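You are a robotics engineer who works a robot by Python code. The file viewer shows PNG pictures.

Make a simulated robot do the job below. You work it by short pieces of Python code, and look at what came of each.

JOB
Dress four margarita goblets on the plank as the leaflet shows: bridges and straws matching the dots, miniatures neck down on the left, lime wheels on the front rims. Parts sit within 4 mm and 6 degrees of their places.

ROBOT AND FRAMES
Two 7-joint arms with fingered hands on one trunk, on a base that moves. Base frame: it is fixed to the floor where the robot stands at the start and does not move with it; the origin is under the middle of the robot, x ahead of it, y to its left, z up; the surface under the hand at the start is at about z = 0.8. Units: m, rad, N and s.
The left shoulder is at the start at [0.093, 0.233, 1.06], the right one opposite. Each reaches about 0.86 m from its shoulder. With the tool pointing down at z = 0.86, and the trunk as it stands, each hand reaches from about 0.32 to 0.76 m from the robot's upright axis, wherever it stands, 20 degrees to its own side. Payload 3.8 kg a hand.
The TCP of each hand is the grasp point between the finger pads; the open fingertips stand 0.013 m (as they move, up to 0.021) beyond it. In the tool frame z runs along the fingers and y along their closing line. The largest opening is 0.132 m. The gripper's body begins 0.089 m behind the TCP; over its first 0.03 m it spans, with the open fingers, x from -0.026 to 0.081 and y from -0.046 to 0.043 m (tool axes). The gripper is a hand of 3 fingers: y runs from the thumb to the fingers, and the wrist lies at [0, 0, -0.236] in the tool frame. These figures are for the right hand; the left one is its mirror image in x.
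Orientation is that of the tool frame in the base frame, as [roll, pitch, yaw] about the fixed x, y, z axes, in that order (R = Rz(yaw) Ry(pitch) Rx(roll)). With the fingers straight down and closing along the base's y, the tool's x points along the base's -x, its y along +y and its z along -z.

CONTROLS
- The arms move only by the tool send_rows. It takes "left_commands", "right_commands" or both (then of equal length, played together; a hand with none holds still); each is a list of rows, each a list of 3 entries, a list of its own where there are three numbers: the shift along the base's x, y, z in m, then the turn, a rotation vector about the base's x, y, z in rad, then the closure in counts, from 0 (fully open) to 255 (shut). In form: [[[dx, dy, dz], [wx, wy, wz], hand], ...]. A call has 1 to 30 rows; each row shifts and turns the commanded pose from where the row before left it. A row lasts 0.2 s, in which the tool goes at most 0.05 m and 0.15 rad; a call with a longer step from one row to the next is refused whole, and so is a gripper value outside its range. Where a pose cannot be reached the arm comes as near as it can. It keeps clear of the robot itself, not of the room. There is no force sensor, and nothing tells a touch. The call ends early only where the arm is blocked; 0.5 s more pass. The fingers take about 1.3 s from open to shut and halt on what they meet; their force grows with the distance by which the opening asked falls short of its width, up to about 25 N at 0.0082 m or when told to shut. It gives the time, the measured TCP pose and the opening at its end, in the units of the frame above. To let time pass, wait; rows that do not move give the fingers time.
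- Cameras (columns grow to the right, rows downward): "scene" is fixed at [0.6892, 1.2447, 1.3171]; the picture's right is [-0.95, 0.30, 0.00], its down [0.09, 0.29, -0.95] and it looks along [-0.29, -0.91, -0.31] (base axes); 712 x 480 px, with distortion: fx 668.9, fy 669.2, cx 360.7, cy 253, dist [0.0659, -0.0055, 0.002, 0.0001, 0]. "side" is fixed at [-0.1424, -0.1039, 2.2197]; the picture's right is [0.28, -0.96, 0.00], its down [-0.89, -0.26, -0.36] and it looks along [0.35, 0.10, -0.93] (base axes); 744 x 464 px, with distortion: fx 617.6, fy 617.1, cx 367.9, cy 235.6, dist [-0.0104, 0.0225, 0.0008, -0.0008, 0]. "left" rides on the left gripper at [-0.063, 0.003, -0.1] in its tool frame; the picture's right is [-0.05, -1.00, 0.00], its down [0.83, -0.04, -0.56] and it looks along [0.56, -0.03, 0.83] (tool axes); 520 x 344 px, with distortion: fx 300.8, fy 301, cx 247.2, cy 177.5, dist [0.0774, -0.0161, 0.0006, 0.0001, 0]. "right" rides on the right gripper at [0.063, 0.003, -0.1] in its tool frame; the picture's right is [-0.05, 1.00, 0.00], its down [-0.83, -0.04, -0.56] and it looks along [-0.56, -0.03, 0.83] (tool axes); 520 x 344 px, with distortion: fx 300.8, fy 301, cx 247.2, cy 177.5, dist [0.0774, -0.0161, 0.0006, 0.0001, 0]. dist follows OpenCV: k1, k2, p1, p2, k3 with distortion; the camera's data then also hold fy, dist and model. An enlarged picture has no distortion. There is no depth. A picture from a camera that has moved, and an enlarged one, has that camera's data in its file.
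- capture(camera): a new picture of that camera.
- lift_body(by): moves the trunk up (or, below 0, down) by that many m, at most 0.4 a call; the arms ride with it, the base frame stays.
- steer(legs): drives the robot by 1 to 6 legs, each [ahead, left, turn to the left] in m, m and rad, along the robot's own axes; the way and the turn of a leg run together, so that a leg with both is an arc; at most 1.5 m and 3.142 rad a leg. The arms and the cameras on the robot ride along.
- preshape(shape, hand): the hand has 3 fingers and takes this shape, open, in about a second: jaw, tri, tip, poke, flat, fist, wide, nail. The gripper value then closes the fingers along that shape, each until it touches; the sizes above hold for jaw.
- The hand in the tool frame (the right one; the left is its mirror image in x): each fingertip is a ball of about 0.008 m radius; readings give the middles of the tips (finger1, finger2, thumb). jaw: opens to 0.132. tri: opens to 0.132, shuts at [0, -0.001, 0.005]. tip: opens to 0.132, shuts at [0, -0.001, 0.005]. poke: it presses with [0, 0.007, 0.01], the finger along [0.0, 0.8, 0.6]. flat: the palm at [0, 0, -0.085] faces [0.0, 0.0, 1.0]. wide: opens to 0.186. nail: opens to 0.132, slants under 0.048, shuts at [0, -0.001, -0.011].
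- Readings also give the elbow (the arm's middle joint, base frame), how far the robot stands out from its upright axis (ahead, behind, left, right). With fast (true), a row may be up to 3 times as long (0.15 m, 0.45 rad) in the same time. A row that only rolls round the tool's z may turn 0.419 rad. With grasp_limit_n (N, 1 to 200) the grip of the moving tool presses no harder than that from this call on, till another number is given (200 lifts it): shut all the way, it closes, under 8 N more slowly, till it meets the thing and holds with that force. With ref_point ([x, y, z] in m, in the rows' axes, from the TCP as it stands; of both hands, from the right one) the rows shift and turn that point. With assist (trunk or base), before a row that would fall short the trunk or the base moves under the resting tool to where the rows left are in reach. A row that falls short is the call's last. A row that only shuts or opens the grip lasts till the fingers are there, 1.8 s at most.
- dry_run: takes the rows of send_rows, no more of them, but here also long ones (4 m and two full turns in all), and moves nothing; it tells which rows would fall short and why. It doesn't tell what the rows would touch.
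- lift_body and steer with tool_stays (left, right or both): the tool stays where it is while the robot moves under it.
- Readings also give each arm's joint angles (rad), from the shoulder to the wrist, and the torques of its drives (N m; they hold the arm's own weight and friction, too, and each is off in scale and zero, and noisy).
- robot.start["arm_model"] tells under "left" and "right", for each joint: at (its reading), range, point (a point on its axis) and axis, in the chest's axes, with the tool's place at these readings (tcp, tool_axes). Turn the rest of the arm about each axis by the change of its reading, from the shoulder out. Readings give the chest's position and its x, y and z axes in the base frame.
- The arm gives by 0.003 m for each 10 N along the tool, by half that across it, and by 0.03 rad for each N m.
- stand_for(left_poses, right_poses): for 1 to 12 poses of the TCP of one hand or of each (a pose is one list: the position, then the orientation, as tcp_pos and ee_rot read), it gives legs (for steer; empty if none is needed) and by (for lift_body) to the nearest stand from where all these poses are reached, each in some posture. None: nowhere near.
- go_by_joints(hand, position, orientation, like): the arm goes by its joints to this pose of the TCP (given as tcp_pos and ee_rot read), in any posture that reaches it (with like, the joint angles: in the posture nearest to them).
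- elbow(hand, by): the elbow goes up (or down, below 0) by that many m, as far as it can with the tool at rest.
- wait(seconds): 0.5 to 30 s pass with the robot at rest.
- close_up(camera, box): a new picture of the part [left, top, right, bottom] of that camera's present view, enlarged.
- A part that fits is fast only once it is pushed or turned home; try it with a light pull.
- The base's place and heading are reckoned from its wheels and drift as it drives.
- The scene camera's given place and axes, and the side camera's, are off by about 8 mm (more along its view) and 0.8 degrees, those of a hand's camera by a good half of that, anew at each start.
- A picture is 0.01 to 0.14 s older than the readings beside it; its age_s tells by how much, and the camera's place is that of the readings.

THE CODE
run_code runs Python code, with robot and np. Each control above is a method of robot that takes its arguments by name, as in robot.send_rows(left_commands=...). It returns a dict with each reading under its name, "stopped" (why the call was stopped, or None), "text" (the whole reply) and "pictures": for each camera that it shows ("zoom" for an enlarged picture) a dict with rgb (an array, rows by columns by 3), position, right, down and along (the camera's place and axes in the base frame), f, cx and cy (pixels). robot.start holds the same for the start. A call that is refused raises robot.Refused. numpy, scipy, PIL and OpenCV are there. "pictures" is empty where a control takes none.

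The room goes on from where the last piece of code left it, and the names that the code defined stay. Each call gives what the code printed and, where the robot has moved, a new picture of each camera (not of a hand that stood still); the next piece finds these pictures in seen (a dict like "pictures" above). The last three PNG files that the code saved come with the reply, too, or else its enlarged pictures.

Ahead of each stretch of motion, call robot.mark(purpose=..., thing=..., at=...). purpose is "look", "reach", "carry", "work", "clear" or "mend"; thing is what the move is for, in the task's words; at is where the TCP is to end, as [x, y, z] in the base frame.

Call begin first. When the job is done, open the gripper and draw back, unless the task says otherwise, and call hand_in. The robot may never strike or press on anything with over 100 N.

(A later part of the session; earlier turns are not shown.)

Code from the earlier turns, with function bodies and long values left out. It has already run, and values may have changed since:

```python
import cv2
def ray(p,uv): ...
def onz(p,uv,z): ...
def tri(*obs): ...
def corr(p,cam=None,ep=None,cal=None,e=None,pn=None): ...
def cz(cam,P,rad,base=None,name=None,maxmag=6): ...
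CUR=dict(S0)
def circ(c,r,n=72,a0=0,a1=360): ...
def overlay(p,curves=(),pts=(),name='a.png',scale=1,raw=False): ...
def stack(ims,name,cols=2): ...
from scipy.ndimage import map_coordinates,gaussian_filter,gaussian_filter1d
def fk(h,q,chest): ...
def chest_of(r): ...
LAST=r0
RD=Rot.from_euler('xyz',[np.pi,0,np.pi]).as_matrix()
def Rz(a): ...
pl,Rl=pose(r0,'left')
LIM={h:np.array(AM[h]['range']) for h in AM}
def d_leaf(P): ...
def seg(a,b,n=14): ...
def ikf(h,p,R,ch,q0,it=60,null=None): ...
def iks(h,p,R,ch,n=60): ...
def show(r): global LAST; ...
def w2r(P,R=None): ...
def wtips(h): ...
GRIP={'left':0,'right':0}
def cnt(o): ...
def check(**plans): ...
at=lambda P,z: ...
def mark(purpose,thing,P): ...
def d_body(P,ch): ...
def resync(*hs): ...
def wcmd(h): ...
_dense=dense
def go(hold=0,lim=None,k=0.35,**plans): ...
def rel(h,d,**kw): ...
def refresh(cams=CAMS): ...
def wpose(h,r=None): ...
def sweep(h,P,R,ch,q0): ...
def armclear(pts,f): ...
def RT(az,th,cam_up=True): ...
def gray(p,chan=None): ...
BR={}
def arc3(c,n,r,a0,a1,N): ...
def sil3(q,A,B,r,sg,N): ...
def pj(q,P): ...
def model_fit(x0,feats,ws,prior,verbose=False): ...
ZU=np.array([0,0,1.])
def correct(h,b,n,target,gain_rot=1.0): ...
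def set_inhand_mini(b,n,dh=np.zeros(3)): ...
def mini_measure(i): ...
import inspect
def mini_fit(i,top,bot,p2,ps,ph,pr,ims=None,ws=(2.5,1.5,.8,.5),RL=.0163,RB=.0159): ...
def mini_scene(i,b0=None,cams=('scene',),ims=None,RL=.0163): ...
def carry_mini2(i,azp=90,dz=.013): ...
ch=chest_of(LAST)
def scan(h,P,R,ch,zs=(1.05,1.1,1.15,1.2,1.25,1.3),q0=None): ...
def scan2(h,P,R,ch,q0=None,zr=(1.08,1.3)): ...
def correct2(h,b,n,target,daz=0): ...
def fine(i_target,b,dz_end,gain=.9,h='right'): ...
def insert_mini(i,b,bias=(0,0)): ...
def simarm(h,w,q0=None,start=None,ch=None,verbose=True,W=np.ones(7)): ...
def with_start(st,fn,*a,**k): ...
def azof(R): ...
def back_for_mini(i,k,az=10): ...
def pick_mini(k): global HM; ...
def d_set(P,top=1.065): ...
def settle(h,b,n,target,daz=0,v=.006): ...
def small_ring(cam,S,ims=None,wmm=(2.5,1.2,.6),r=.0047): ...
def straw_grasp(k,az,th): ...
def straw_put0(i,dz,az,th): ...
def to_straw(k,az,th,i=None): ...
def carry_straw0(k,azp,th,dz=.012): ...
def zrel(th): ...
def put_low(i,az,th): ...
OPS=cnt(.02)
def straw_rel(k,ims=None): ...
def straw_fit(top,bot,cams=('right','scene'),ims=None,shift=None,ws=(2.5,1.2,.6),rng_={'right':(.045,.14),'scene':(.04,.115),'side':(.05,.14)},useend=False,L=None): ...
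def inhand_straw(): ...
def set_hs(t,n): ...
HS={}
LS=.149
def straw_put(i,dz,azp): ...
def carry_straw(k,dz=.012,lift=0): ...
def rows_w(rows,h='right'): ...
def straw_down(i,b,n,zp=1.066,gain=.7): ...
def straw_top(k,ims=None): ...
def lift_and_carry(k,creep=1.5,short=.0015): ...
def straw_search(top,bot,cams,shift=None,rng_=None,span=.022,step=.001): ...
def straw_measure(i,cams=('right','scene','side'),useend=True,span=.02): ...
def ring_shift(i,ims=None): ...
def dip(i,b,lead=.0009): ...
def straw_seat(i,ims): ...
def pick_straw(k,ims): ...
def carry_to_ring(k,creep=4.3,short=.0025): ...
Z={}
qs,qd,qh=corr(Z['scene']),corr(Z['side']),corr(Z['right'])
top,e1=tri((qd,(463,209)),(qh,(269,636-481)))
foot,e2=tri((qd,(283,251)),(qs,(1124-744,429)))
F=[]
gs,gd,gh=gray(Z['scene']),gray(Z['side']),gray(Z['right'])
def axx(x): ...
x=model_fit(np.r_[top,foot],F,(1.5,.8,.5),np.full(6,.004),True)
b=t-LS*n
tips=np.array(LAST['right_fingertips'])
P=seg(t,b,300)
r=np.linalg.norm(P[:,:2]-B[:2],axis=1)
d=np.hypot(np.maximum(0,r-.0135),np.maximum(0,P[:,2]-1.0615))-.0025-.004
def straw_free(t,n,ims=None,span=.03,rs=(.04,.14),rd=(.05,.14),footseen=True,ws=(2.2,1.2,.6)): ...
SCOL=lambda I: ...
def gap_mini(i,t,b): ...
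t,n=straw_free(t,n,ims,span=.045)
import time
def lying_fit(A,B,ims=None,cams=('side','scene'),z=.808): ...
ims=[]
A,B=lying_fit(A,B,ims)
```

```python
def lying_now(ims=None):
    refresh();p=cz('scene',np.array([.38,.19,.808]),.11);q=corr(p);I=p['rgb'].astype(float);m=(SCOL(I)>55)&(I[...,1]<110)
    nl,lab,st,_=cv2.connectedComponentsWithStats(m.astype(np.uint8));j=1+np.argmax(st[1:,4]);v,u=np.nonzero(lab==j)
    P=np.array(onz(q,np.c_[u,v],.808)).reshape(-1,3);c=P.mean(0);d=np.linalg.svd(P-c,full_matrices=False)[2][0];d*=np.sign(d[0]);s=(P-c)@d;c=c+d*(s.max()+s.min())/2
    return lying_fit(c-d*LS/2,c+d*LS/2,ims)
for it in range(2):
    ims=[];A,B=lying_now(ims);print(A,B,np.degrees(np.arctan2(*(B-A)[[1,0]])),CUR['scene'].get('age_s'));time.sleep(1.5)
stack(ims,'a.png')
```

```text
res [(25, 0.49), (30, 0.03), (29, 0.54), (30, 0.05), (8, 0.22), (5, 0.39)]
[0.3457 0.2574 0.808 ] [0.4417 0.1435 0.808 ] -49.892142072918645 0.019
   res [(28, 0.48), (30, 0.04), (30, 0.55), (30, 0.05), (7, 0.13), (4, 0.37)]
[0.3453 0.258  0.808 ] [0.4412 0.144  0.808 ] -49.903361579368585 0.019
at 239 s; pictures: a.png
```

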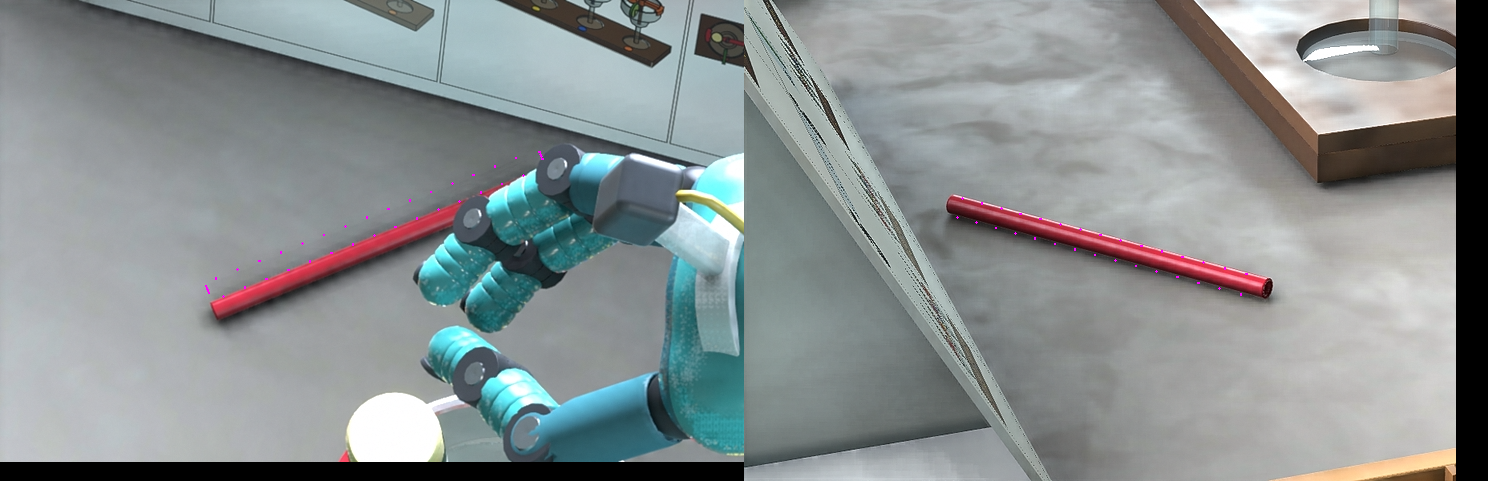

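```python
def lying_fit(A,B,ims=None,cams=('side','scene'),vis=(.003,.11)):
    Q=[]
    for c in cams:
        p=cz(c,(A+B)/2,.075 if c=='side' else .095);Q.append((corr(p),gray(p)))
    def ends(x):
        u=np.array([np.cos(x[3]/.075),np.sin(x[3]/.075),0]);c=x[:3];return c-u*LS/2,c+u*LS/2,u
    F=[]
    for c,(q,g) in zip(cams,Q):
        a,b=vis if c=='side' else(.005,.144)
        for sg in(1,-1): F.append((q,g,lambda x,q,sg=sg,a=a,b=b:sil3(q,ends(x)[0]+a*ends(x)[2],ends(x)[0]+b*ends(x)[2],.004,sg,30),1))
    q,g=Q[0]
    F.append((q,g,lambda x,q:seg(ends(x)[0]-.002*np.cross(ends(x)[2],ZU)+[0,0,.002],ends(x)[0]+.002*np.cross(ends(x)[2],ZU)+[0,0,.002],8),1))
    x=model_fit(np.r_[(A+B)/2,np.arctan2(*(B-A)[[1,0]])*.075],F,(3,1.5,.7),np.full(4,.02),True);A,B,u=ends(x)
    if ims is not None:
        for q,g in Q: ims.append(overlay(q,[fn(x,qq)[::2] for qq,g_,fn,w in F if qq is q],name=None,raw=True))
    return A,B
d=np.array([-.0055,-.0046,.002]);ims=[];A,B=lying_fit(A+d,B+d,ims);print(A,B,np.degrees(np.arctan2(*(B-A)[[1,0]])));stack(ims,'a.png')
```

```text
res [(30, 0.78), (30, 0.05), (30, 0.04), (15, 0.23), (8, 0.06)]
[0.3387 0.2545 0.8092] [0.4345 0.1404 0.8092] -49.95899031275007
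at 239 s; pictures: a.png
```

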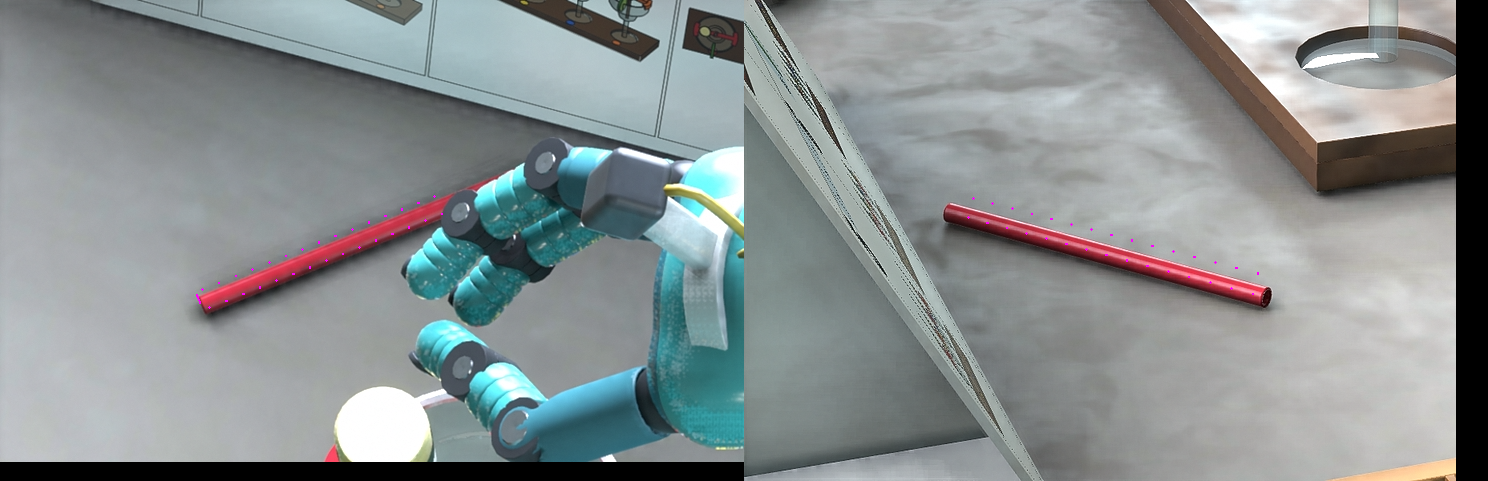

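```python
def plane_of(cam,P,rad):
    p=cz(cam,P,rad);q=corr(p);I=p['rgb'].astype(float);m=(SCOL(I)>25)
    m=cv2.morphologyEx(m.astype(np.uint8),cv2.MORPH_CLOSE,np.ones((5,5),np.uint8));nl,lab,st,cen=cv2.connectedComponentsWithStats(m)
    uv0=pj(q,P[None])[0];j=1+np.argmin([np.linalg.norm(cen[k]-uv0)+(1e4 if st[k,4]<1500 else 0) for k in range(1,nl)]);v,u=np.nonzero(lab==j)
    X=np.c_[u,v].astype(float);c=X.mean(0);d=np.linalg.svd(X-c,full_matrices=False)[2][0];d*=np.sign(d[0]);s=(X-c)@d
    keep=(s>s.min()+25)&(s<s.max()-(90 if cam=='side' else 25));X2=X[keep];c2=X2.mean(0);d=np.linalg.svd(X2-c2,full_matrices=False)[2][0];d*=np.sign(d[0]);s=(X-c2)@d
    e=[c2+d*s.min(),c2+d*s.max()];r=ray(q,e);return q,e,np.cross(r[0],r[1])
P0=np.array([.386,.196,.808]);qd,ed,nd=plane_of('side',P0,.075);qs,es,ns=plane_of('scene',P0,.095)
for z in(.805,.806,.807,.808,.809): print(z,np.round(onz(qd,ed,z),4).tolist(),np.round(onz(qs,es,z),4).tolist())
stack([overlay(q,[np.array(onz(q,e,.808)).reshape(-1,3)],name=None,raw=True) for q,e in((qd,ed),(qs,es))],'a.png')
```

```text
0.805 [[0.3389, 0.2546, 0.805], [0.4131, 0.1666, 0.805]] [[0.4373, 0.1374, 0.805], [0.3378, 0.2554, 0.805]]
0.806 [[0.3386, 0.2543, 0.806], [0.4127, 0.1664, 0.806]] [[0.4378, 0.1395, 0.806], [0.3385, 0.2573, 0.806]]
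0.807 [[0.3382, 0.2541, 0.807], [0.4123, 0.1662, 0.807]] [[0.4383, 0.1416, 0.807], [0.3392, 0.2592, 0.807]]
0.808 [[0.3379, 0.2538, 0.808], [0.4119, 0.166, 0.808]] [[0.4387, 0.1438, 0.808], [0.3398, 0.2611, 0.808]]
0.809 [[0.3375, 0.2536, 0.809], [0.4115, 0.1658, 0.809]] [[0.4392, 0.1459, 0.809], [0.3405, 0.263, 0.809]]
at 239 s; pictures: a.png
```

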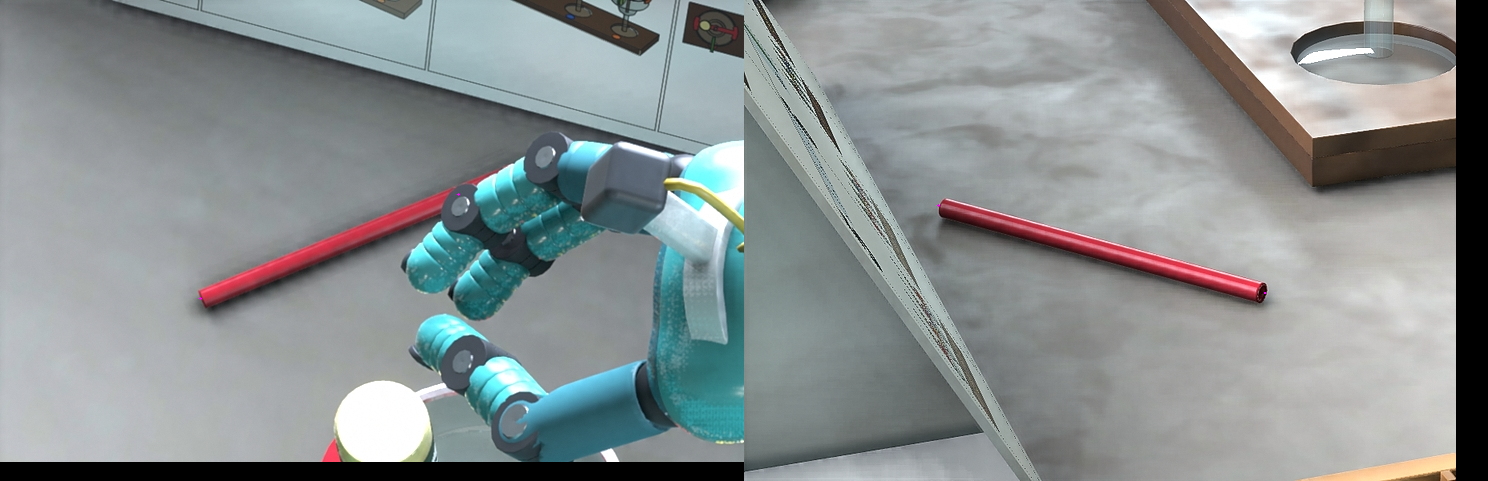

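```python
LA=np.array([.3389,.2546,.805]);LU=np.array([np.cos(np.radians(-49.9)),np.sin(np.radians(-49.9)),0]);ZT=.801
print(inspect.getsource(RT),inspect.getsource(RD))
ch=chest_of(LAST)
def scan3(h,P,R,ch,n=40,fn=None):
    o=iks(h,np.array(P),R,ch,n);res=[]
    for br in(1,-1):
        oo=[x for x in o if x[0][5]*br>0]
        if not oo: res.append('--');continue
        S=[]
        for q,pts,m in oo[:3]: S+=sweep(h,np.array(P),R,ch,q)
        if not S: res.append('-?');continue
        sc=[(min(np.minimum(q-LIM[h][:,0],LIM[h][:,1]-q).min()/.3,armclear(pts,d_set)/.05,armclear(pts,d_leaf)/.05),q,pts) for q,pts in S];s,q,pts=max(sc,key=lambda x:x[0])
        res.append('m%.2f c%.3f q%s el%s'%(np.minimum(q-LIM[h][:,0],LIM[h][:,1]-q).min(),armclear(pts,d_set),q.round(1).tolist(),pts[3].round(2).tolist()))
    return ' || '.join(res)
def RTL(az,th): return RT(az,th)@Rz(180)
print('left pick');Rl=np.c_[LU,np.cross(-ZU,LU),-ZU];print(np.linalg.det(Rl),scan3('left',LA+.02*LU,Rl,ch))
for az in(-70,-90,-110):
    for z in(1.137,1.03): print('left put',az,z,scan3('left',at(BR[0][1],z),RTL(az,90),ch))
for th in(72,80,90):
    for az in(10,30): print('blue pick',th,az,scan3('right',*straw_grasp('B',az,th),ch))
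    for az in(95,115): print('blue put',th,az,scan3('right',at(BR[2][1],1.09),RT(az,th),ch))
```

```text
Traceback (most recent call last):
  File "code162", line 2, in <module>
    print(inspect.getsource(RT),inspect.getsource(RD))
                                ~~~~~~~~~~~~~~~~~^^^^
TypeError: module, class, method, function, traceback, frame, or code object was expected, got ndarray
at 239 s; pictures: none, as the robot has not moved
```

```python
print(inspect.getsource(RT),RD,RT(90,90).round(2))
ch=chest_of(LAST)
def scan3(h,P,R,ch,n=40,fn=None):
    o=iks(h,np.array(P),R,ch,n);res=[]
    for br in(1,-1):
        oo=[x for x in o if x[0][5]*br>0]
        if not oo: res.append('--');continue
        S=[]
        for q,pts,m in oo[:3]: S+=sweep(h,np.array(P),R,ch,q)
        if not S: res.append('-?');continue
        sc=[(min(np.minimum(q-LIM[h][:,0],LIM[h][:,1]-q).min()/.3,armclear(pts,d_set)/.05,armclear(pts,d_leaf)/.05),q,pts) for q,pts in S];s,q,pts=max(sc,key=lambda x:x[0])
        res.append('m%.2f c%.3f q%s el%s'%(np.minimum(q-LIM[h][:,0],LIM[h][:,1]-q).min(),armclear(pts,d_set),q.round(1).tolist(),pts[3].round(2).tolist()))
    return ' || '.join(res)
def RTL(az,th): return RT(az,th)@Rz(180)
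print('left pick');Rl=np.c_[LU,np.cross(-ZU,LU),-ZU];print(np.linalg.det(Rl),scan3('left',LA+.02*LU,Rl,ch))
for az in(-70,-90,-110):
    for z in(1.137,1.03): print('left put',az,z,scan3('left',at(BR[0][1],z),RTL(az,90),ch))
for th in(72,80,90):
    for az in(10,30): print('blue pick',th,az,scan3('right',*straw_grasp('B',az,th),ch))
    for az in(95,115): print('blue put',th,az,scan3('right',at(BR[2][1],1.09),RT(az,th),ch))
```

```text
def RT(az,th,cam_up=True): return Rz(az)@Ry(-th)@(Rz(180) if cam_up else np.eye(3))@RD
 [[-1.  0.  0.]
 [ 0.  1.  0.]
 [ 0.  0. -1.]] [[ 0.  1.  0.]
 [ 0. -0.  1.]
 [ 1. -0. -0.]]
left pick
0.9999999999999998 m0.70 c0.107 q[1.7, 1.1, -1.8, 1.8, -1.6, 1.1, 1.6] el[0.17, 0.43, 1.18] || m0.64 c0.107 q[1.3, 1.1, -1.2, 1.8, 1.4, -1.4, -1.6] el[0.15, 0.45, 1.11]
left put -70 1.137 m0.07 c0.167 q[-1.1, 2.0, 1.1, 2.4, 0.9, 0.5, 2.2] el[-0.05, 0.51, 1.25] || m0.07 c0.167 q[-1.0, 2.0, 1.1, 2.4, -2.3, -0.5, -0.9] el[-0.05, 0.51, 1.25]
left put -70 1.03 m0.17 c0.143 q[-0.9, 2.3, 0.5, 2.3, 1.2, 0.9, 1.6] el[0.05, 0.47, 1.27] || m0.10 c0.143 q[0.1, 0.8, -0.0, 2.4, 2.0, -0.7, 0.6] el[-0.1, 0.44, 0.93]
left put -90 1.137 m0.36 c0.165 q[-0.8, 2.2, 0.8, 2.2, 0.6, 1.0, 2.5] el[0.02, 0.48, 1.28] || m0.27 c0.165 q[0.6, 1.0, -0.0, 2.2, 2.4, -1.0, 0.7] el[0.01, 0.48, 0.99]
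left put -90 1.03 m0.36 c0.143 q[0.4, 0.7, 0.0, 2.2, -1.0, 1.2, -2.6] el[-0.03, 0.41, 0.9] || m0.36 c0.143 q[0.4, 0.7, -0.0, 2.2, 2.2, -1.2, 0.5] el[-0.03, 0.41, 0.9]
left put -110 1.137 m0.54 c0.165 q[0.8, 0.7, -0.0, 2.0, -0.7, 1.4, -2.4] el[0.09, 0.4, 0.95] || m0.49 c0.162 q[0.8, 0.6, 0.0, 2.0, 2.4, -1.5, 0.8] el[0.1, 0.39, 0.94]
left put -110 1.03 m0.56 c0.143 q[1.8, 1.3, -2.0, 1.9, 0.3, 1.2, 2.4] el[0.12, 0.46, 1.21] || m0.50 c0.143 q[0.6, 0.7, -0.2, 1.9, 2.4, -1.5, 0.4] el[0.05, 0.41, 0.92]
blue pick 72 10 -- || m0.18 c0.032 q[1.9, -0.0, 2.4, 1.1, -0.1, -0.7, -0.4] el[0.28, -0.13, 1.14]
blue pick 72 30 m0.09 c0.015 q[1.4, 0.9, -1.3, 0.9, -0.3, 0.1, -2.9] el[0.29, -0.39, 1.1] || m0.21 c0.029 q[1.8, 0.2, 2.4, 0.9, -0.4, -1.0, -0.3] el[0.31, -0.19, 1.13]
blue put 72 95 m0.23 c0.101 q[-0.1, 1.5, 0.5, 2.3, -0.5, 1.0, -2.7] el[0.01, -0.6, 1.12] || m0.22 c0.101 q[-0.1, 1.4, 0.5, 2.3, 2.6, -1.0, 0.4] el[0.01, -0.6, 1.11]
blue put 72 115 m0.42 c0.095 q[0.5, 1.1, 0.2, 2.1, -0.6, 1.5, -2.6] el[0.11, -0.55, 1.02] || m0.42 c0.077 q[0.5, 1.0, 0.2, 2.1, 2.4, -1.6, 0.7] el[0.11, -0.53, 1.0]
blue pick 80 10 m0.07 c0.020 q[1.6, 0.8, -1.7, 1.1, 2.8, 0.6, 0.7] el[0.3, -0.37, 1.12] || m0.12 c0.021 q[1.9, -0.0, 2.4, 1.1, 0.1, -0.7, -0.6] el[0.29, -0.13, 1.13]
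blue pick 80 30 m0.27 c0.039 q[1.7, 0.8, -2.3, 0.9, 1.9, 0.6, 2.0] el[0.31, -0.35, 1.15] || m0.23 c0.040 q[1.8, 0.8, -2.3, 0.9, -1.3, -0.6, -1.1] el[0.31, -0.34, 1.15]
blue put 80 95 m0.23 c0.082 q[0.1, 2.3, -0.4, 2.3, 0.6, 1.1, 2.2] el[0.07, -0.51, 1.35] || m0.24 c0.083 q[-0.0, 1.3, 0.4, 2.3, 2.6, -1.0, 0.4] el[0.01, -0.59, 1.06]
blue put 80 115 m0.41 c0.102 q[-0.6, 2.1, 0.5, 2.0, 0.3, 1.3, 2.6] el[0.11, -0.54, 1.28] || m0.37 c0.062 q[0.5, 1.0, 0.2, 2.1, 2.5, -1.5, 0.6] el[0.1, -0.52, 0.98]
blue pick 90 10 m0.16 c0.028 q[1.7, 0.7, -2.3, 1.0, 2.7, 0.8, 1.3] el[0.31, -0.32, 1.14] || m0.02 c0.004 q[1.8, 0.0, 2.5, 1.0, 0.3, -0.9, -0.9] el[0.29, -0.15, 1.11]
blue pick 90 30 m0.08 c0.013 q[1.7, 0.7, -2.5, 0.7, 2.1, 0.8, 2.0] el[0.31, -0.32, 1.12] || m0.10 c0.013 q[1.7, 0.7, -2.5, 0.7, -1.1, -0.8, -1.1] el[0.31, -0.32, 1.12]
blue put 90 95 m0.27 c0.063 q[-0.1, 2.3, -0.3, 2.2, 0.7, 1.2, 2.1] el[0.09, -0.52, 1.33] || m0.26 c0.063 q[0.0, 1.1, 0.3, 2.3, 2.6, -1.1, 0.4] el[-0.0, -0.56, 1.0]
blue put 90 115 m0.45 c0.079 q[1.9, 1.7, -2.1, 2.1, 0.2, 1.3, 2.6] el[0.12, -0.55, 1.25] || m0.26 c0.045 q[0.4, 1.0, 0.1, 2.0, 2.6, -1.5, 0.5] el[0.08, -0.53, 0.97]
at 239 s; pictures: none, as the robot has not moved
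```

```python
def carry_b(azp,th,dz=.012):
    T,R=straw_put0(2,dz,azp,th);p0=wcmd('right')[0]+[0,0,.036]
    return [dict(p=p0,v=.012,b=.006),dict(p=p0+[-.08,-.01,.07],b=.05),dict(p=[.43,-.21,T[2]+.01],R=RT(azp-35,th),b=.08),dict(p=T+[0,0,.01],R=R,b=.008),dict(p=T,v=.01),dict(p=T-[0,0,.05])]
for th,azk in((80,25),(84,22),(78,30)):
    P,R=straw_grasp('B',azk,th);S=sweep('right',*w2r(P,R),ch,np.array([1.8,.8,-2.3,.9,-1.3,-.6,-1.1]))
    sc=[(min(np.minimum(q-LIM['right'][:,0],LIM['right'][:,1]-q).min()/.25,armclear(pts,d_set)/.045),q,pts) for q,pts in S];s,q0,pts=max(sc,key=lambda x:x[0])
    print('== th',th,'az',azk,q0.round(2),pts[3].round(3),round(armclear(pts,d_set),3))
    for azp in(100,110,120):
        print('put az',azp);simarm('right',with_start((P,R),carry_b,azp,th),q0,(P,R))
```

```text
== th 80 az 25 [ 1.78  0.79 -2.3   0.98 -0.99 -0.56 -1.41] [ 0.308 -0.348  1.163] 0.049
put az 100
 rows 24 maxerr 0.0544 max q4 2.18 min margins [0.34 0.66 0.02 0.34 0.02 0.91 1.25] clear set 0.055 leaf 0.240
  elbow z [1.17 1.19 1.23 1.29 1.3  1.3  1.27 1.26 1.26 1.27 1.26 1.26] end q [ 2.3   1.8  -2.55  2.18 -2.84 -1.06 -0.69] el [ 0.095 -0.56   1.261]
put az 110
 rows 25 maxerr 0.0440 max q4 2.07 min margins [0.38 0.78 0.02 0.45 0.02 0.73 1.24] clear set 0.055 leaf 0.240
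  elbow z [1.17 1.19 1.23 1.29 1.29 1.31 1.3  1.28 1.28 1.29 1.29 1.28 1.28] end q [ 2.31  1.66 -2.55  2.07 -2.84 -1.23 -0.7 ] el [ 0.134 -0.537  1.279]
put az 120
 rows 26 maxerr 0.0352 max q4 1.97 min margins [0.44 0.91 0.02 0.54 0.02 0.58 1.26] clear set 0.055 leaf 0.240
  elbow z [1.17 1.19 1.23 1.29 1.29 1.31 1.3  1.3  1.3  1.3  1.31 1.3  1.3 ] end q [ 2.31  1.51 -2.55  1.96 -2.84 -1.38 -0.72] el [ 0.169 -0.509  1.294]
== th 84 az 22 [ 1.77  0.76 -2.33  0.99 -0.82 -0.67 -1.52] [ 0.309 -0.341  1.156] 0.043
put az 100
 rows 24 maxerr 0.0000 max q4 2.27 min margins [0.37 0.49 0.02 0.24 0.02 0.9  1.18] clear set 0.050 leaf 0.230
  elbow z [1.16 1.18 1.23 1.28 1.3  1.3  1.27 1.25 1.26 1.28 1.28 1.27] end q [ 0.7   2.   -0.85  2.24 -2.84 -1.07 -0.59] el [ 0.051 -0.569  1.266]
put az 110
 rows 25 maxerr 0.0318 max q4 2.08 min margins [0.41 0.74 0.02 0.44 0.02 0.72 1.19] clear set 0.050 leaf 0.230
  elbow z [1.16 1.18 1.23 1.28 1.29 1.3  1.29 1.28 1.27 1.28 1.28 1.28 1.27] end q [ 2.29  1.68 -2.55  2.07 -2.84 -1.25 -0.71] el [ 0.127 -0.542  1.274]
put az 120
 rows 26 maxerr 0.0229 max q4 1.98 min margins [0.47 0.89 0.02 0.53 0.02 0.57 1.2 ] clear set 0.050 leaf 0.230
  elbow z [1.16 1.18 1.23 1.28 1.29 1.3  1.3  1.3  1.3  1.29 1.3  1.3  1.29] end q [ 2.29  1.53 -2.55  1.97 -2.84 -1.41 -0.74] el [ 0.164 -0.515  1.289]
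== th 78 az 30 [ 1.75  0.81 -2.26  0.9  -1.31 -0.52 -1.15] [ 0.306 -0.355  1.157] 0.045
put az 100
 rows 24 maxerr 0.0606 max q4 2.17 min margins [0.34 0.68 0.02 0.34 0.02 0.91 1.39] clear set 0.051 leaf 0.257
  elbow z [1.16 1.18 1.23 1.28 1.29 1.3  1.27 1.26 1.26 1.27 1.27 1.26] end q [ 2.31  1.79 -2.55  2.17 -2.84 -1.05 -0.69] el [ 0.099 -0.557  1.264]
put az 110
 rows 24 maxerr 0.0503 max q4 2.06 min margins [0.37 0.8  0.02 0.45 0.02 0.74 1.42] clear set 0.051 leaf 0.257
  elbow z [1.16 1.18 1.23 1.28 1.29 1.31 1.29 1.28 1.29 1.29 1.29 1.28] end q [ 2.32  1.64 -2.55  2.06 -2.84 -1.22 -0.69] el [ 0.137 -0.534  1.282]
put az 120
 rows 25 maxerr 0.0414 max q4 1.96 min margins [0.42 0.91 0.02 0.55 0.02 0.58 1.44] clear set 0.051 leaf 0.257
  elbow z [1.16 1.18 1.23 1.28 1.29 1.31 1.31 1.31 1.3  1.31 1.31 1.3  1.3 ] end q [ 2.32  1.5  -2.55  1.96 -2.84 -1.37 -0.72] el [ 0.171 -0.506  1.296]
at 239 s; pictures: none, as the robot has not moved
```

```python
for th,azk in((80,25),(82,30)):
    P,R=straw_grasp('B',azk,th);q0,e,pts=ikf('right',*w2r(P,R),ch,np.array([1.78,.79,-2.3,.98,2.15,.56,1.73]));print('== th',th,azk,q0.round(2),e,pts[3].round(3),round(armclear(pts,d_set),3))
    for azp in(100,110,120):
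        print('put az',azp);simarm('right',with_start((P,R),carry_b,azp,th),q0,(P,R))
P,R=straw_grasp('B',25,80);q0,e,pts=ikf('right',*w2r(P,R),ch,np.array([1.78,.79,-2.3,.98,2.15,.56,1.73]))
def handpts(h,p,R):
    sx=1 if h=='right' else -1
    L=np.array([[0,.03,.013],[0,-.03,.013],[.024,.068,-.043],[-.024,.068,-.043],[0,-.068,-.043],[.081,.02,-.1],[.081,-.02,-.1],[-.028,.04,-.11],[-.028,-.04,-.11],[.04,0,-.2],[-.04,0,-.2],[0,.04,-.2],[0,-.04,-.2]])*[sx,1,1]
    return L@R.T+p
def jpath(h,qa,qb,n=21):
    out=[]
    for s in np.linspace(0,1,n):
        p,R,pts,_=fk(h,np.array(qa)+(np.array(qb)-qa)*s,ch);H=handpts(h,p,R);out.append(np.r_[p,d_set(H).min(),d_leaf(H).min(),d_body(H,ch).min(),armclear(pts,d_set),H[:,2].min()])
    return np.array(out)
back=[dict(p=P-.035*R[:,2]),dict(p=P-.10*R[:,2]+[0,0,.04],b=.04),dict(p=np.array([.60,-.25,1.12]))]
qb,_=simarm('right',back,q0,(P,R))
print(jpath('right',LAST['right_joint angles'],qb)[::2].round(3))
```

```text
== th 80 25 [ 1.78  0.79 -2.3   0.98  2.15  0.56  1.73] 4.238884003168298e-08 [ 0.308 -0.349  1.163] 0.049
put az 100
 rows 24 maxerr 0.0000 max q4 2.28 min margins [0.31 0.48 0.02 0.23 0.46 0.94 0.02] clear set 0.055 leaf 0.240
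  elbow z [1.17 1.19 1.23 1.29 1.3  1.3  1.27 1.25 1.25 1.25 1.25 1.25] end q [ 1.9   2.01 -1.98  2.27  0.07  1.02  2.75] el [ 0.036 -0.578  1.248]
put az 110
 rows 25 maxerr 0.0000 max q4 2.14 min margins [0.3  0.61 0.02 0.38 0.47 0.79 0.04] clear set 0.054 leaf 0.240
  elbow z [1.17 1.19 1.23 1.29 1.29 1.31 1.3  1.28 1.26 1.25 1.25 1.26 1.26] end q [ 2.45  1.85 -2.55  2.13  0.07  1.18  2.69] el [ 0.082 -0.563  1.262]
put az 120
 rows 26 maxerr 0.0000 max q4 2.03 min margins [0.37 0.83 0.02 0.48 0.47 0.63 0.22] clear set 0.054 leaf 0.240
  elbow z [1.17 1.19 1.23 1.28 1.29 1.3  1.3  1.3  1.3  1.29 1.29 1.29 1.29] end q [ 2.41  1.66 -2.55  2.03  0.13  1.33  2.57] el [ 0.13  -0.535  1.288]
== th 82 30 [ 1.72  0.78 -2.28  0.87  1.9   0.61  1.95] 2.3964204618214237e-07 [ 0.307 -0.351  1.146] 0.036
put az 100
 rows 24 maxerr 0.0000 max q4 2.27 min margins [0.34 0.47 0.02 0.24 0.72 0.94 0.02] clear set 0.043 leaf 0.259
  elbow z [1.15 1.17 1.22 1.27 1.29 1.3  1.27 1.24 1.24 1.24 1.24 1.24] end q [ 2.14  2.01 -2.24  2.25  0.07  1.04  2.73] el [ 0.037 -0.579  1.241]
put az 110
 rows 24 maxerr 0.0000 max q4 2.13 min margins [0.33 0.62 0.02 0.38 0.72 0.78 0.09] clear set 0.043 leaf 0.259
  elbow z [1.15 1.17 1.22 1.27 1.29 1.3  1.29 1.27 1.26 1.25 1.25 1.26] end q [ 2.41  1.83 -2.55  2.13  0.11  1.2   2.64] el [ 0.087 -0.562  1.264]
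put az 120
 rows 25 maxerr 0.0000 max q4 2.03 min margins [0.39 0.84 0.02 0.49 0.72 0.62 0.26] clear set 0.043 leaf 0.259
  elbow z [1.15 1.17 1.22 1.27 1.29 1.3  1.3  1.3  1.3  1.29 1.29 1.29 1.29] end q [ 2.38  1.64 -2.55  2.02  0.17  1.35  2.53] el [ 0.135 -0.533  1.287]
 rows 10 maxerr 0.0000 max q4 1.92 min margins [0.5  1.14 0.02 0.59 0.35 1.33 1.32] clear set 0.055 leaf 0.244
  elbow z [1.17 1.22 1.27 1.31 1.32] end q [ 2.47  1.43 -2.55  1.92  2.51  0.5   1.13] el [ 0.175 -0.486  1.324]
[[ 0.236  0.087  1.152  0.079  0.307  0.1    0.133  1.143]
 [ 0.222  0.069  1.131  0.053  0.303  0.115  0.138  1.108]
 [ 0.214  0.058  1.13   0.03   0.301  0.122  0.144  1.095]
 [ 0.222  0.054  1.144  0.034  0.281  0.091  0.149  1.099]
 [ 0.25   0.052  1.164  0.066  0.268  0.115  0.151  1.114]
 [ 0.299  0.044  1.183  0.084  0.258  0.154  0.149  1.117]
 [ 0.364  0.024  1.195  0.111  0.213  0.189  0.152  1.131]
 [ 0.437 -0.016  1.196  0.15   0.187  0.236  0.149  1.129]
 [ 0.507 -0.078  1.184  0.175  0.146  0.297  0.142  1.122]
 [ 0.563 -0.159  1.158  0.172  0.147  0.345  0.138  1.12 ]
 [ 0.596 -0.252  1.12   0.175  0.209  0.36   0.138  1.104]]
at 239 s; pictures: none, as the robot has not moved
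```

```python
RLP=np.c_[LU,np.cross(-ZU,LU),-ZU];GL=LA+.021*LU
pl,Rl0=wcmd('left');print(pl,np.degrees(np.arctan2(Rl0[1,0],Rl0[0,0])),GRIP)
wl=[dict(p=[.27,.33,1.0],R=Rz(-80)@Rl0,g=cnt(.07),b=.04),dict(p=at(GL,.90),R=RLP,g=cnt(.019),b=.02),dict(p=at(GL,.845),v=.02)]
qg,stg=simarm('left',wl+[dict(p=at(GL,.805))])
pr,Rr=wcmd('right');wr=[dict(p=pr+[.05,0,.02],b=.03,v=.03),dict(p=[.42,-.08,1.18],R=RT(60,60),g=OPS)];simarm('right',wr)
def carry_red(az,th=90,ht=.128):
    T=at(BR[0][1],BR[0][1][2]+.012+ht);R=RTL(az,th)
    return [dict(p=at(GL,.85),v=.008,b=.005),dict(p=at(GL,.96)+[-.01,.01,0],b=.05),dict(p=T+[.075,.10,.02],R=RTL(az,th),b=.03),dict(p=T+[.05,.0,.01],b=.02),dict(p=T),dict(p=T-[0,0,.10])]
for az in(-95,-105,-115): print(az);simarm('left',carry_red(az),qg,stg)
```

```text
[0.2224 0.38   1.0404] 109.81226171967702 {'left': 216, 'right': 249}
 rows 30 maxerr 0.1658 max q4 2.42 min margins [0.42 0.67 0.02 0.09 0.02 0.02 0.02] clear set -0.033 leaf 0.222
  elbow z [1.26 1.26 1.25 1.25 1.15 1.13 1.13 1.13 1.1  1.37 1.37 1.36 1.35 1.31 1.25] end q [ 2.07  0.87 -2.55  2.06 -2.84  0.4  -2.98] el [0.216 0.351 1.251]
 rows 10 maxerr 0.0000 max q4 2.20 min margins [0.95 1.   1.3  0.31 1.51 1.3  1.28] clear set 0.126 leaf 0.365
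  elbow z [1.28 1.27 1.27 1.27 1.27] end q [ 1.92  1.56 -1.26  2.16 -1.35  0.59 -1.37] el [ 0.17  -0.519  1.27 ]
-95
 rows 38 maxerr 0.2588 max q4 2.40 min margins [0.31 1.08 0.02 0.11 0.02 0.02 0.02] clear set -0.022 leaf 0.188
  elbow z [1.26 1.26 1.3  1.33 1.39 1.4  1.4  1.4  1.4  1.04 1.03 1.02 1.02 1.01 0.99 0.98 0.96 0.93 0.92] end q [ 0.42  0.74 -0.05  2.1  -0.88  1.26 -2.65] el [-0.013  0.42   0.913]
-105
 rows 37 maxerr 0.2718 max q4 2.40 min margins [0.28 1.08 0.02 0.11 0.02 0.02 0.02] clear set -0.022 leaf 0.172
  elbow z [1.26 1.26 1.3  1.33 1.39 1.4  1.4  1.4  1.41 1.05 1.04 1.03 1.04 1.03 1.02 1.   0.98 0.95 0.95] end q [ 0.57  0.85 -0.22  1.97 -0.71  1.33 -2.78] el [0.026 0.438 0.946]
-115
 rows 36 maxerr 0.2981 max q4 2.40 min margins [0.27 1.06 0.02 0.11 0.02 0.02 0.02] clear set -0.023 leaf 0.155
  elbow z [1.26 1.26 1.3  1.33 1.39 1.4  1.41 1.41 1.41 1.06 1.05 1.05 1.06 1.06 1.05 1.03 1.   0.98] end q [ 0.74  0.92 -0.43  1.84 -0.56  1.42 -2.92] el [0.067 0.445 0.98 ]
at 239 s; pictures: none, as the robot has not moved
```

```python
wl=[dict(p=[.27,.34,1.01],R=Rz(70)@Rl0,g=cnt(.09),b=.04),dict(p=[.32,.285,.96],R=Rz(140)@Rl0,g=cnt(.05),b=.04),dict(p=at(GL,.89),R=RLP,g=cnt(.019),b=.02),dict(p=at(GL,.84),v=.02)]
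qg,stg=simarm('left',wl+[dict(p=at(GL,.805))])
for az in(-95,-105,-115): print(az);simarm('left',carry_red(az),qg,stg)
```

```text
rows 35 maxerr 0.0000 max q4 2.14 min margins [1.4  0.67 1.21 0.37 1.14 0.42 0.77] clear set 0.105 leaf 0.172
  elbow z [1.26 1.26 1.25 1.25 1.24 1.24 1.23 1.23 1.22 1.21 1.21 1.2  1.19 1.18 1.17 1.16 1.14 1.13] end q [ 1.41  1.13 -1.35  1.82 -1.72  1.3   1.61] el [0.152 0.445 1.126]
-95
 rows 38 maxerr 0.0000 max q4 2.20 min margins [1.28 0.95 1.21 0.31 1.15 0.1  0.09] clear set 0.107 leaf 0.163
  elbow z [1.13 1.14 1.15 1.16 1.19 1.2  1.2  1.2  1.2  1.19 1.19 1.19 1.19 1.19 1.2  1.21 1.2  1.19 1.16] end q [ 1.22  1.5  -1.36  2.13  0.17  0.89  2.57] el [0.049 0.508 1.161]
-105
 rows 37 maxerr 0.0000 max q4 2.06 min margins [1.26 1.06 1.16 0.45 1.15 0.02 0.05] clear set 0.107 leaf 0.151
  elbow z [1.13 1.14 1.15 1.16 1.2  1.2  1.2  1.2  1.2  1.19 1.19 1.19 1.19 1.19 1.2  1.2  1.2  1.17 1.15] end q [ 1.31  1.4  -1.4   2.    0.08  1.07  2.67] el [0.08  0.495 1.154]
-115
 rows 36 maxerr 0.0000 max q4 1.93 min margins [0.94 1.2  0.53 0.58 1.15 0.02 0.28] clear set 0.107 leaf 0.139
  elbow z [1.13 1.14 1.15 1.16 1.2  1.2  1.21 1.2  1.2  1.23 1.24 1.25 1.25 1.25 1.26 1.26 1.24 1.22] end q [ 1.82  1.25 -2.03  1.86  0.28  1.29  2.42] el [0.143 0.449 1.218]
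at 239 s; pictures: none, as the robot has not moved
```

```python
src=inspect.getsource(_dense).replace('def dense(','def _dense(').replace('dr/0.125','dr/ROTV');ROTV=.125;exec(src)
mark('mend','fallen red straw',at(GL,.805))
r=robot.preshape(shape='nail',hand='left');show(r);print(r['left_fingertips']);GRIP['left']=0;resync('left');pl,Rl0=wcmd('left')
ROTV=.14
wl=[dict(p=[.27,.34,1.0],R=Rz(70)@Rl0,g=cnt(.09),b=.04),dict(p=[.325,.275,.94],R=Rz(140)@Rl0,g=cnt(.05),b=.04),dict(p=at(GL,.85),R=RLP,g=cnt(.019))]
simarm('left',wl)
if check(left=wl,right=wr):
    go(left=wl,right=wr);print(LAST['left_fingertips'])
ROTV=.125
refresh();cv=[seg(LA,LA+LS*LU,30),circ(GL,.002,8)];tp=wtips('left');print(tp)
stack([overlay(cz('left',GL,.04),cv,name=None,scale=1.35),overlay(cz('scene',GL+[0,0,.03],.06),cv+[circ(p,.008,16) for p in tp],name=None),overlay(cz('side',GL+[0,0,.03],.06),cv,name=None)],'a.png')
```

```text
stopped None t 239.9 base [-0.0842, -0.0393, 0.109] chest [-0.0769, -0.0384, 1.1537] 15.6
left [0.2207, 0.3795, 1.0401] [3.137, 0.0, 1.909] open 0.1315 q [1.527, 1.908, -1.033, 2.143, -1.203, 1.585, -2.257] el [-0.0489, 0.5078, 1.2643]
right [0.2391, 0.0871, 1.1503] [3.043, -0.951, 1.755] open 0.0016 q [2.03, 1.098, -1.236, 2.241, -1.278, 0.606, -1.497] el [0.2624, -0.4036, 1.2813]
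[[-0.0119, 0.072, 0.0065], [0.0124, 0.0719, 0.0057], [0.0006, -0.0738, 0.0055]]
 rows 29 maxerr 0.0000 max q4 2.14 min margins [1.42 0.67 1.27 0.37 1.21 0.43 0.77] clear set 0.118 leaf 0.195
  elbow z [1.26 1.26 1.25 1.25 1.24 1.23 1.22 1.21 1.21 1.2  1.19 1.17 1.16 1.15 1.15] end q [ 1.46  1.17 -1.29  1.86 -1.65  1.38  1.61] el [0.148 0.45  1.146]
29 rows: every row is in reach
stopped None t 246.2 base [-0.0842, -0.0393, 0.109] chest [-0.0756, -0.0384, 1.1531] 15.4
left [0.3508, 0.2378, 0.8511] [-3.138, -0.002, -0.87] open 0.0203 q [1.456, 1.173, -1.295, 1.871, -1.655, 1.374, 1.616] el [0.1447, 0.4531, 1.1483]
right [0.4176, -0.0814, 1.179] [-3.133, -1.044, 1.041] open 0.0182 q [1.913, 1.56, -1.264, 2.161, -1.349, 0.59, -1.365] el [0.1698, -0.5216, 1.2692]
  err left [0.6 0.3 1.1] [ 0.05 -0.23  0.25] n 29
  err right [ 0.9 -0.1 -1. ] [-0.03  0.31  0.26] n 29
[[-0.0118, 0.0177, -0.0112], [0.0116, 0.0179, -0.0108], [0.0003, -0.0188, -0.0123]]
[[0.3319 0.2369 0.8621]
 [0.3469 0.219  0.8618]
 [0.3675 0.2513 0.8634]]
at 246 s; pictures: scene, right, left, side, a.png
```

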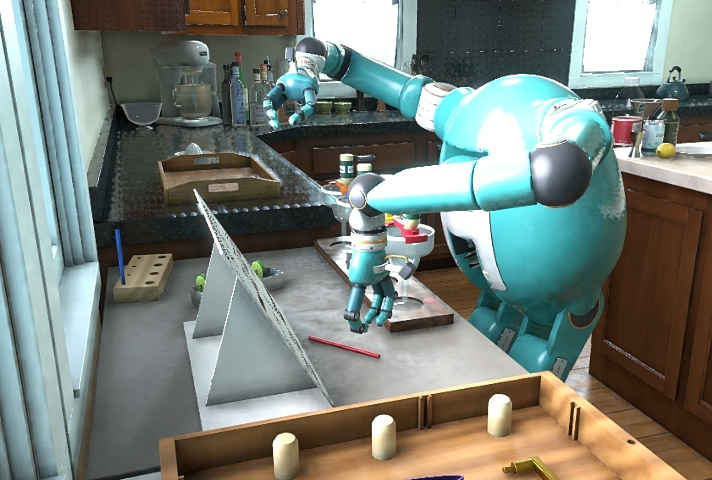

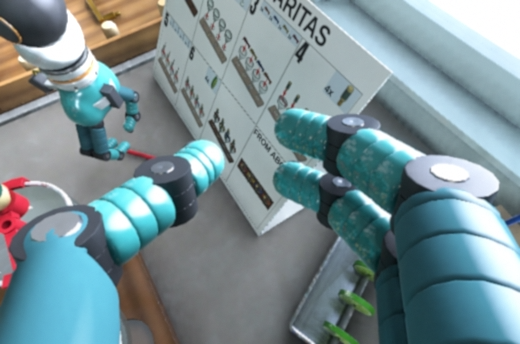

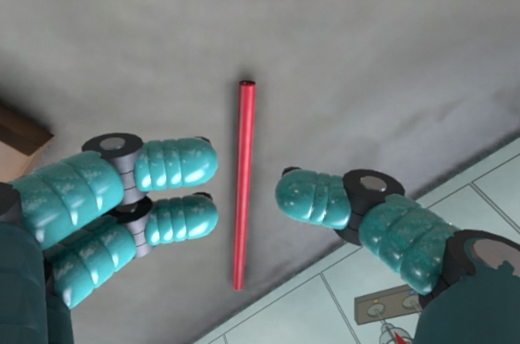

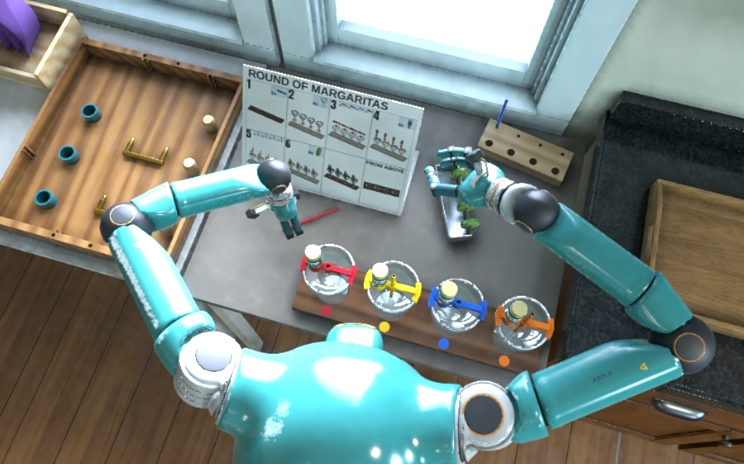

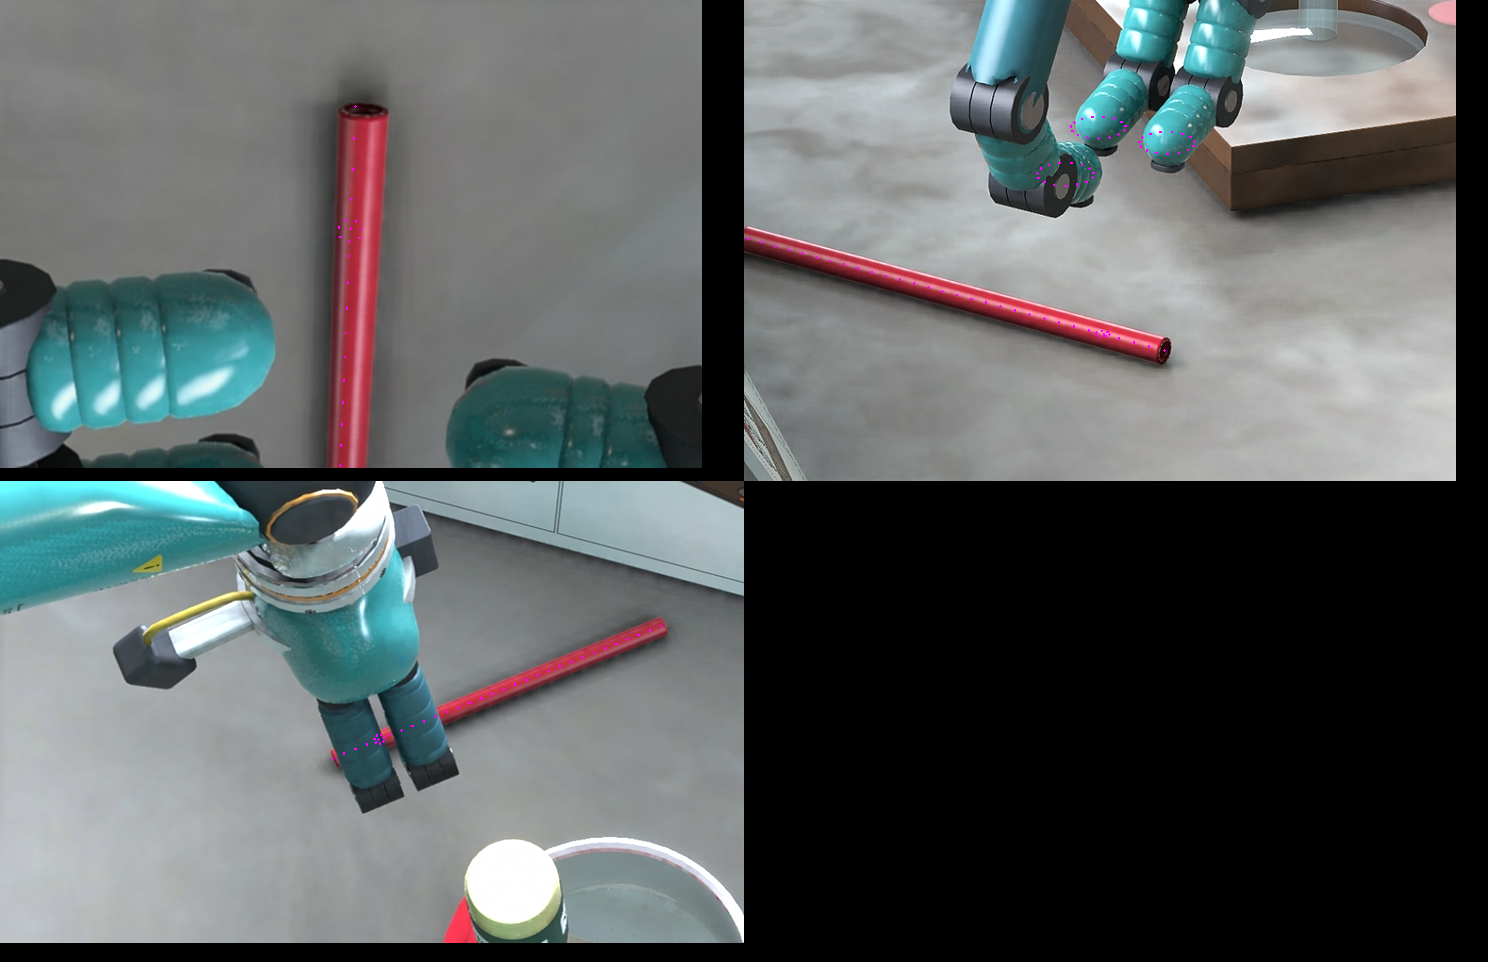

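```python
def lying_hand(A,u,ims=None,z=.805,rad=.05):
    p=cz('left',A+.04*u,rad);q,g=corr(p),gray(p)
    def E(x):
        v=np.array([np.cos(x[2]/.075),np.sin(x[2]/.075),0]);return np.r_[x[:2],z],v
    F=[(q,g,lambda x,q,sg=sg:sil3(q,E(x)[0]+.003*E(x)[1],E(x)[0]+.1*E(x)[1],.004,sg,30),1) for sg in(1,-1)]
    F.append((q,g,lambda x,q:arc3(E(x)[0],E(x)[1],.004,0,360,24),.5))
    x=model_fit(np.r_[A[:2],np.arctan2(u[1],u[0])*.075],F,(2.5,1.2,.6),np.full(3,.01),True)
    if ims is not None: ims.append(overlay(q,[fn(x,q)[::2] for _,_,fn,_ in F],name=None,raw=True,scale=1.35))
    return E(x)
ims=[];A_,u_=lying_hand(LA+np.array([.001,.0008,0]),LU,ims);print(A_,LA,np.degrees(np.arctan2(u_[1],u_[0])))
RLP=np.c_[u_,np.cross(-ZU,u_),-ZU];GL=A_+.021*u_
go(left=[dict(p=at(GL,.802)+.0005*RLP[:,1],R=RLP,v=.012)])
refresh();tp=wtips('left');print(tp,(tp[:2].mean(0)+tp[2])/2-GL)
ims.append(overlay(cz('scene',GL,.03,maxmag=10),[circ(at(p,ZT),.004,10) for p in tp],name=None));ims.append(overlay(cz('left',GL,.03),[seg(A_,A_+.06*u_,20)],name=None,scale=1.35));stack(ims,'a.png');print(LAST['left_joint torques'])
```

```text
res [(30, 0.05), (30, 0.03), (24, 0.04)]
[0.3402 0.255  0.805 ] [0.3389 0.2546 0.805 ] -49.907048520810044
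stopped None t 247.6 base [-0.0842, -0.0393, 0.109] chest [-0.0756, -0.0384, 1.1531] 15.4
left [0.3511, 0.2359, 0.8027] [-3.139, -0.002, -0.87] open 0.0191 q [1.381, 1.115, -1.328, 1.813, -1.737, 1.304, 1.611] el [0.1512, 0.4433, 1.1207]
right [0.4175, -0.0813, 1.1789] [-3.133, -1.044, 1.042] open 0.0182 q [1.913, 1.56, -1.264, 2.161, -1.349, 0.592, -1.365] el [0.1698, -0.5216, 1.2692]
  err left [ 0.  -1.6  0.7] [ 0.01 -0.19  0.25] n 5
[[0.3325 0.2345 0.8136]
 [0.3471 0.2166 0.8132]
 [0.3677 0.2498 0.8131]] [ 0.0001 -0.0012  0.0083]
[16.78, 5.7, 5.55, 1.43, 0.09, -0.09, 0.01]
at 248 s; pictures: scene, left, side, a.png
```

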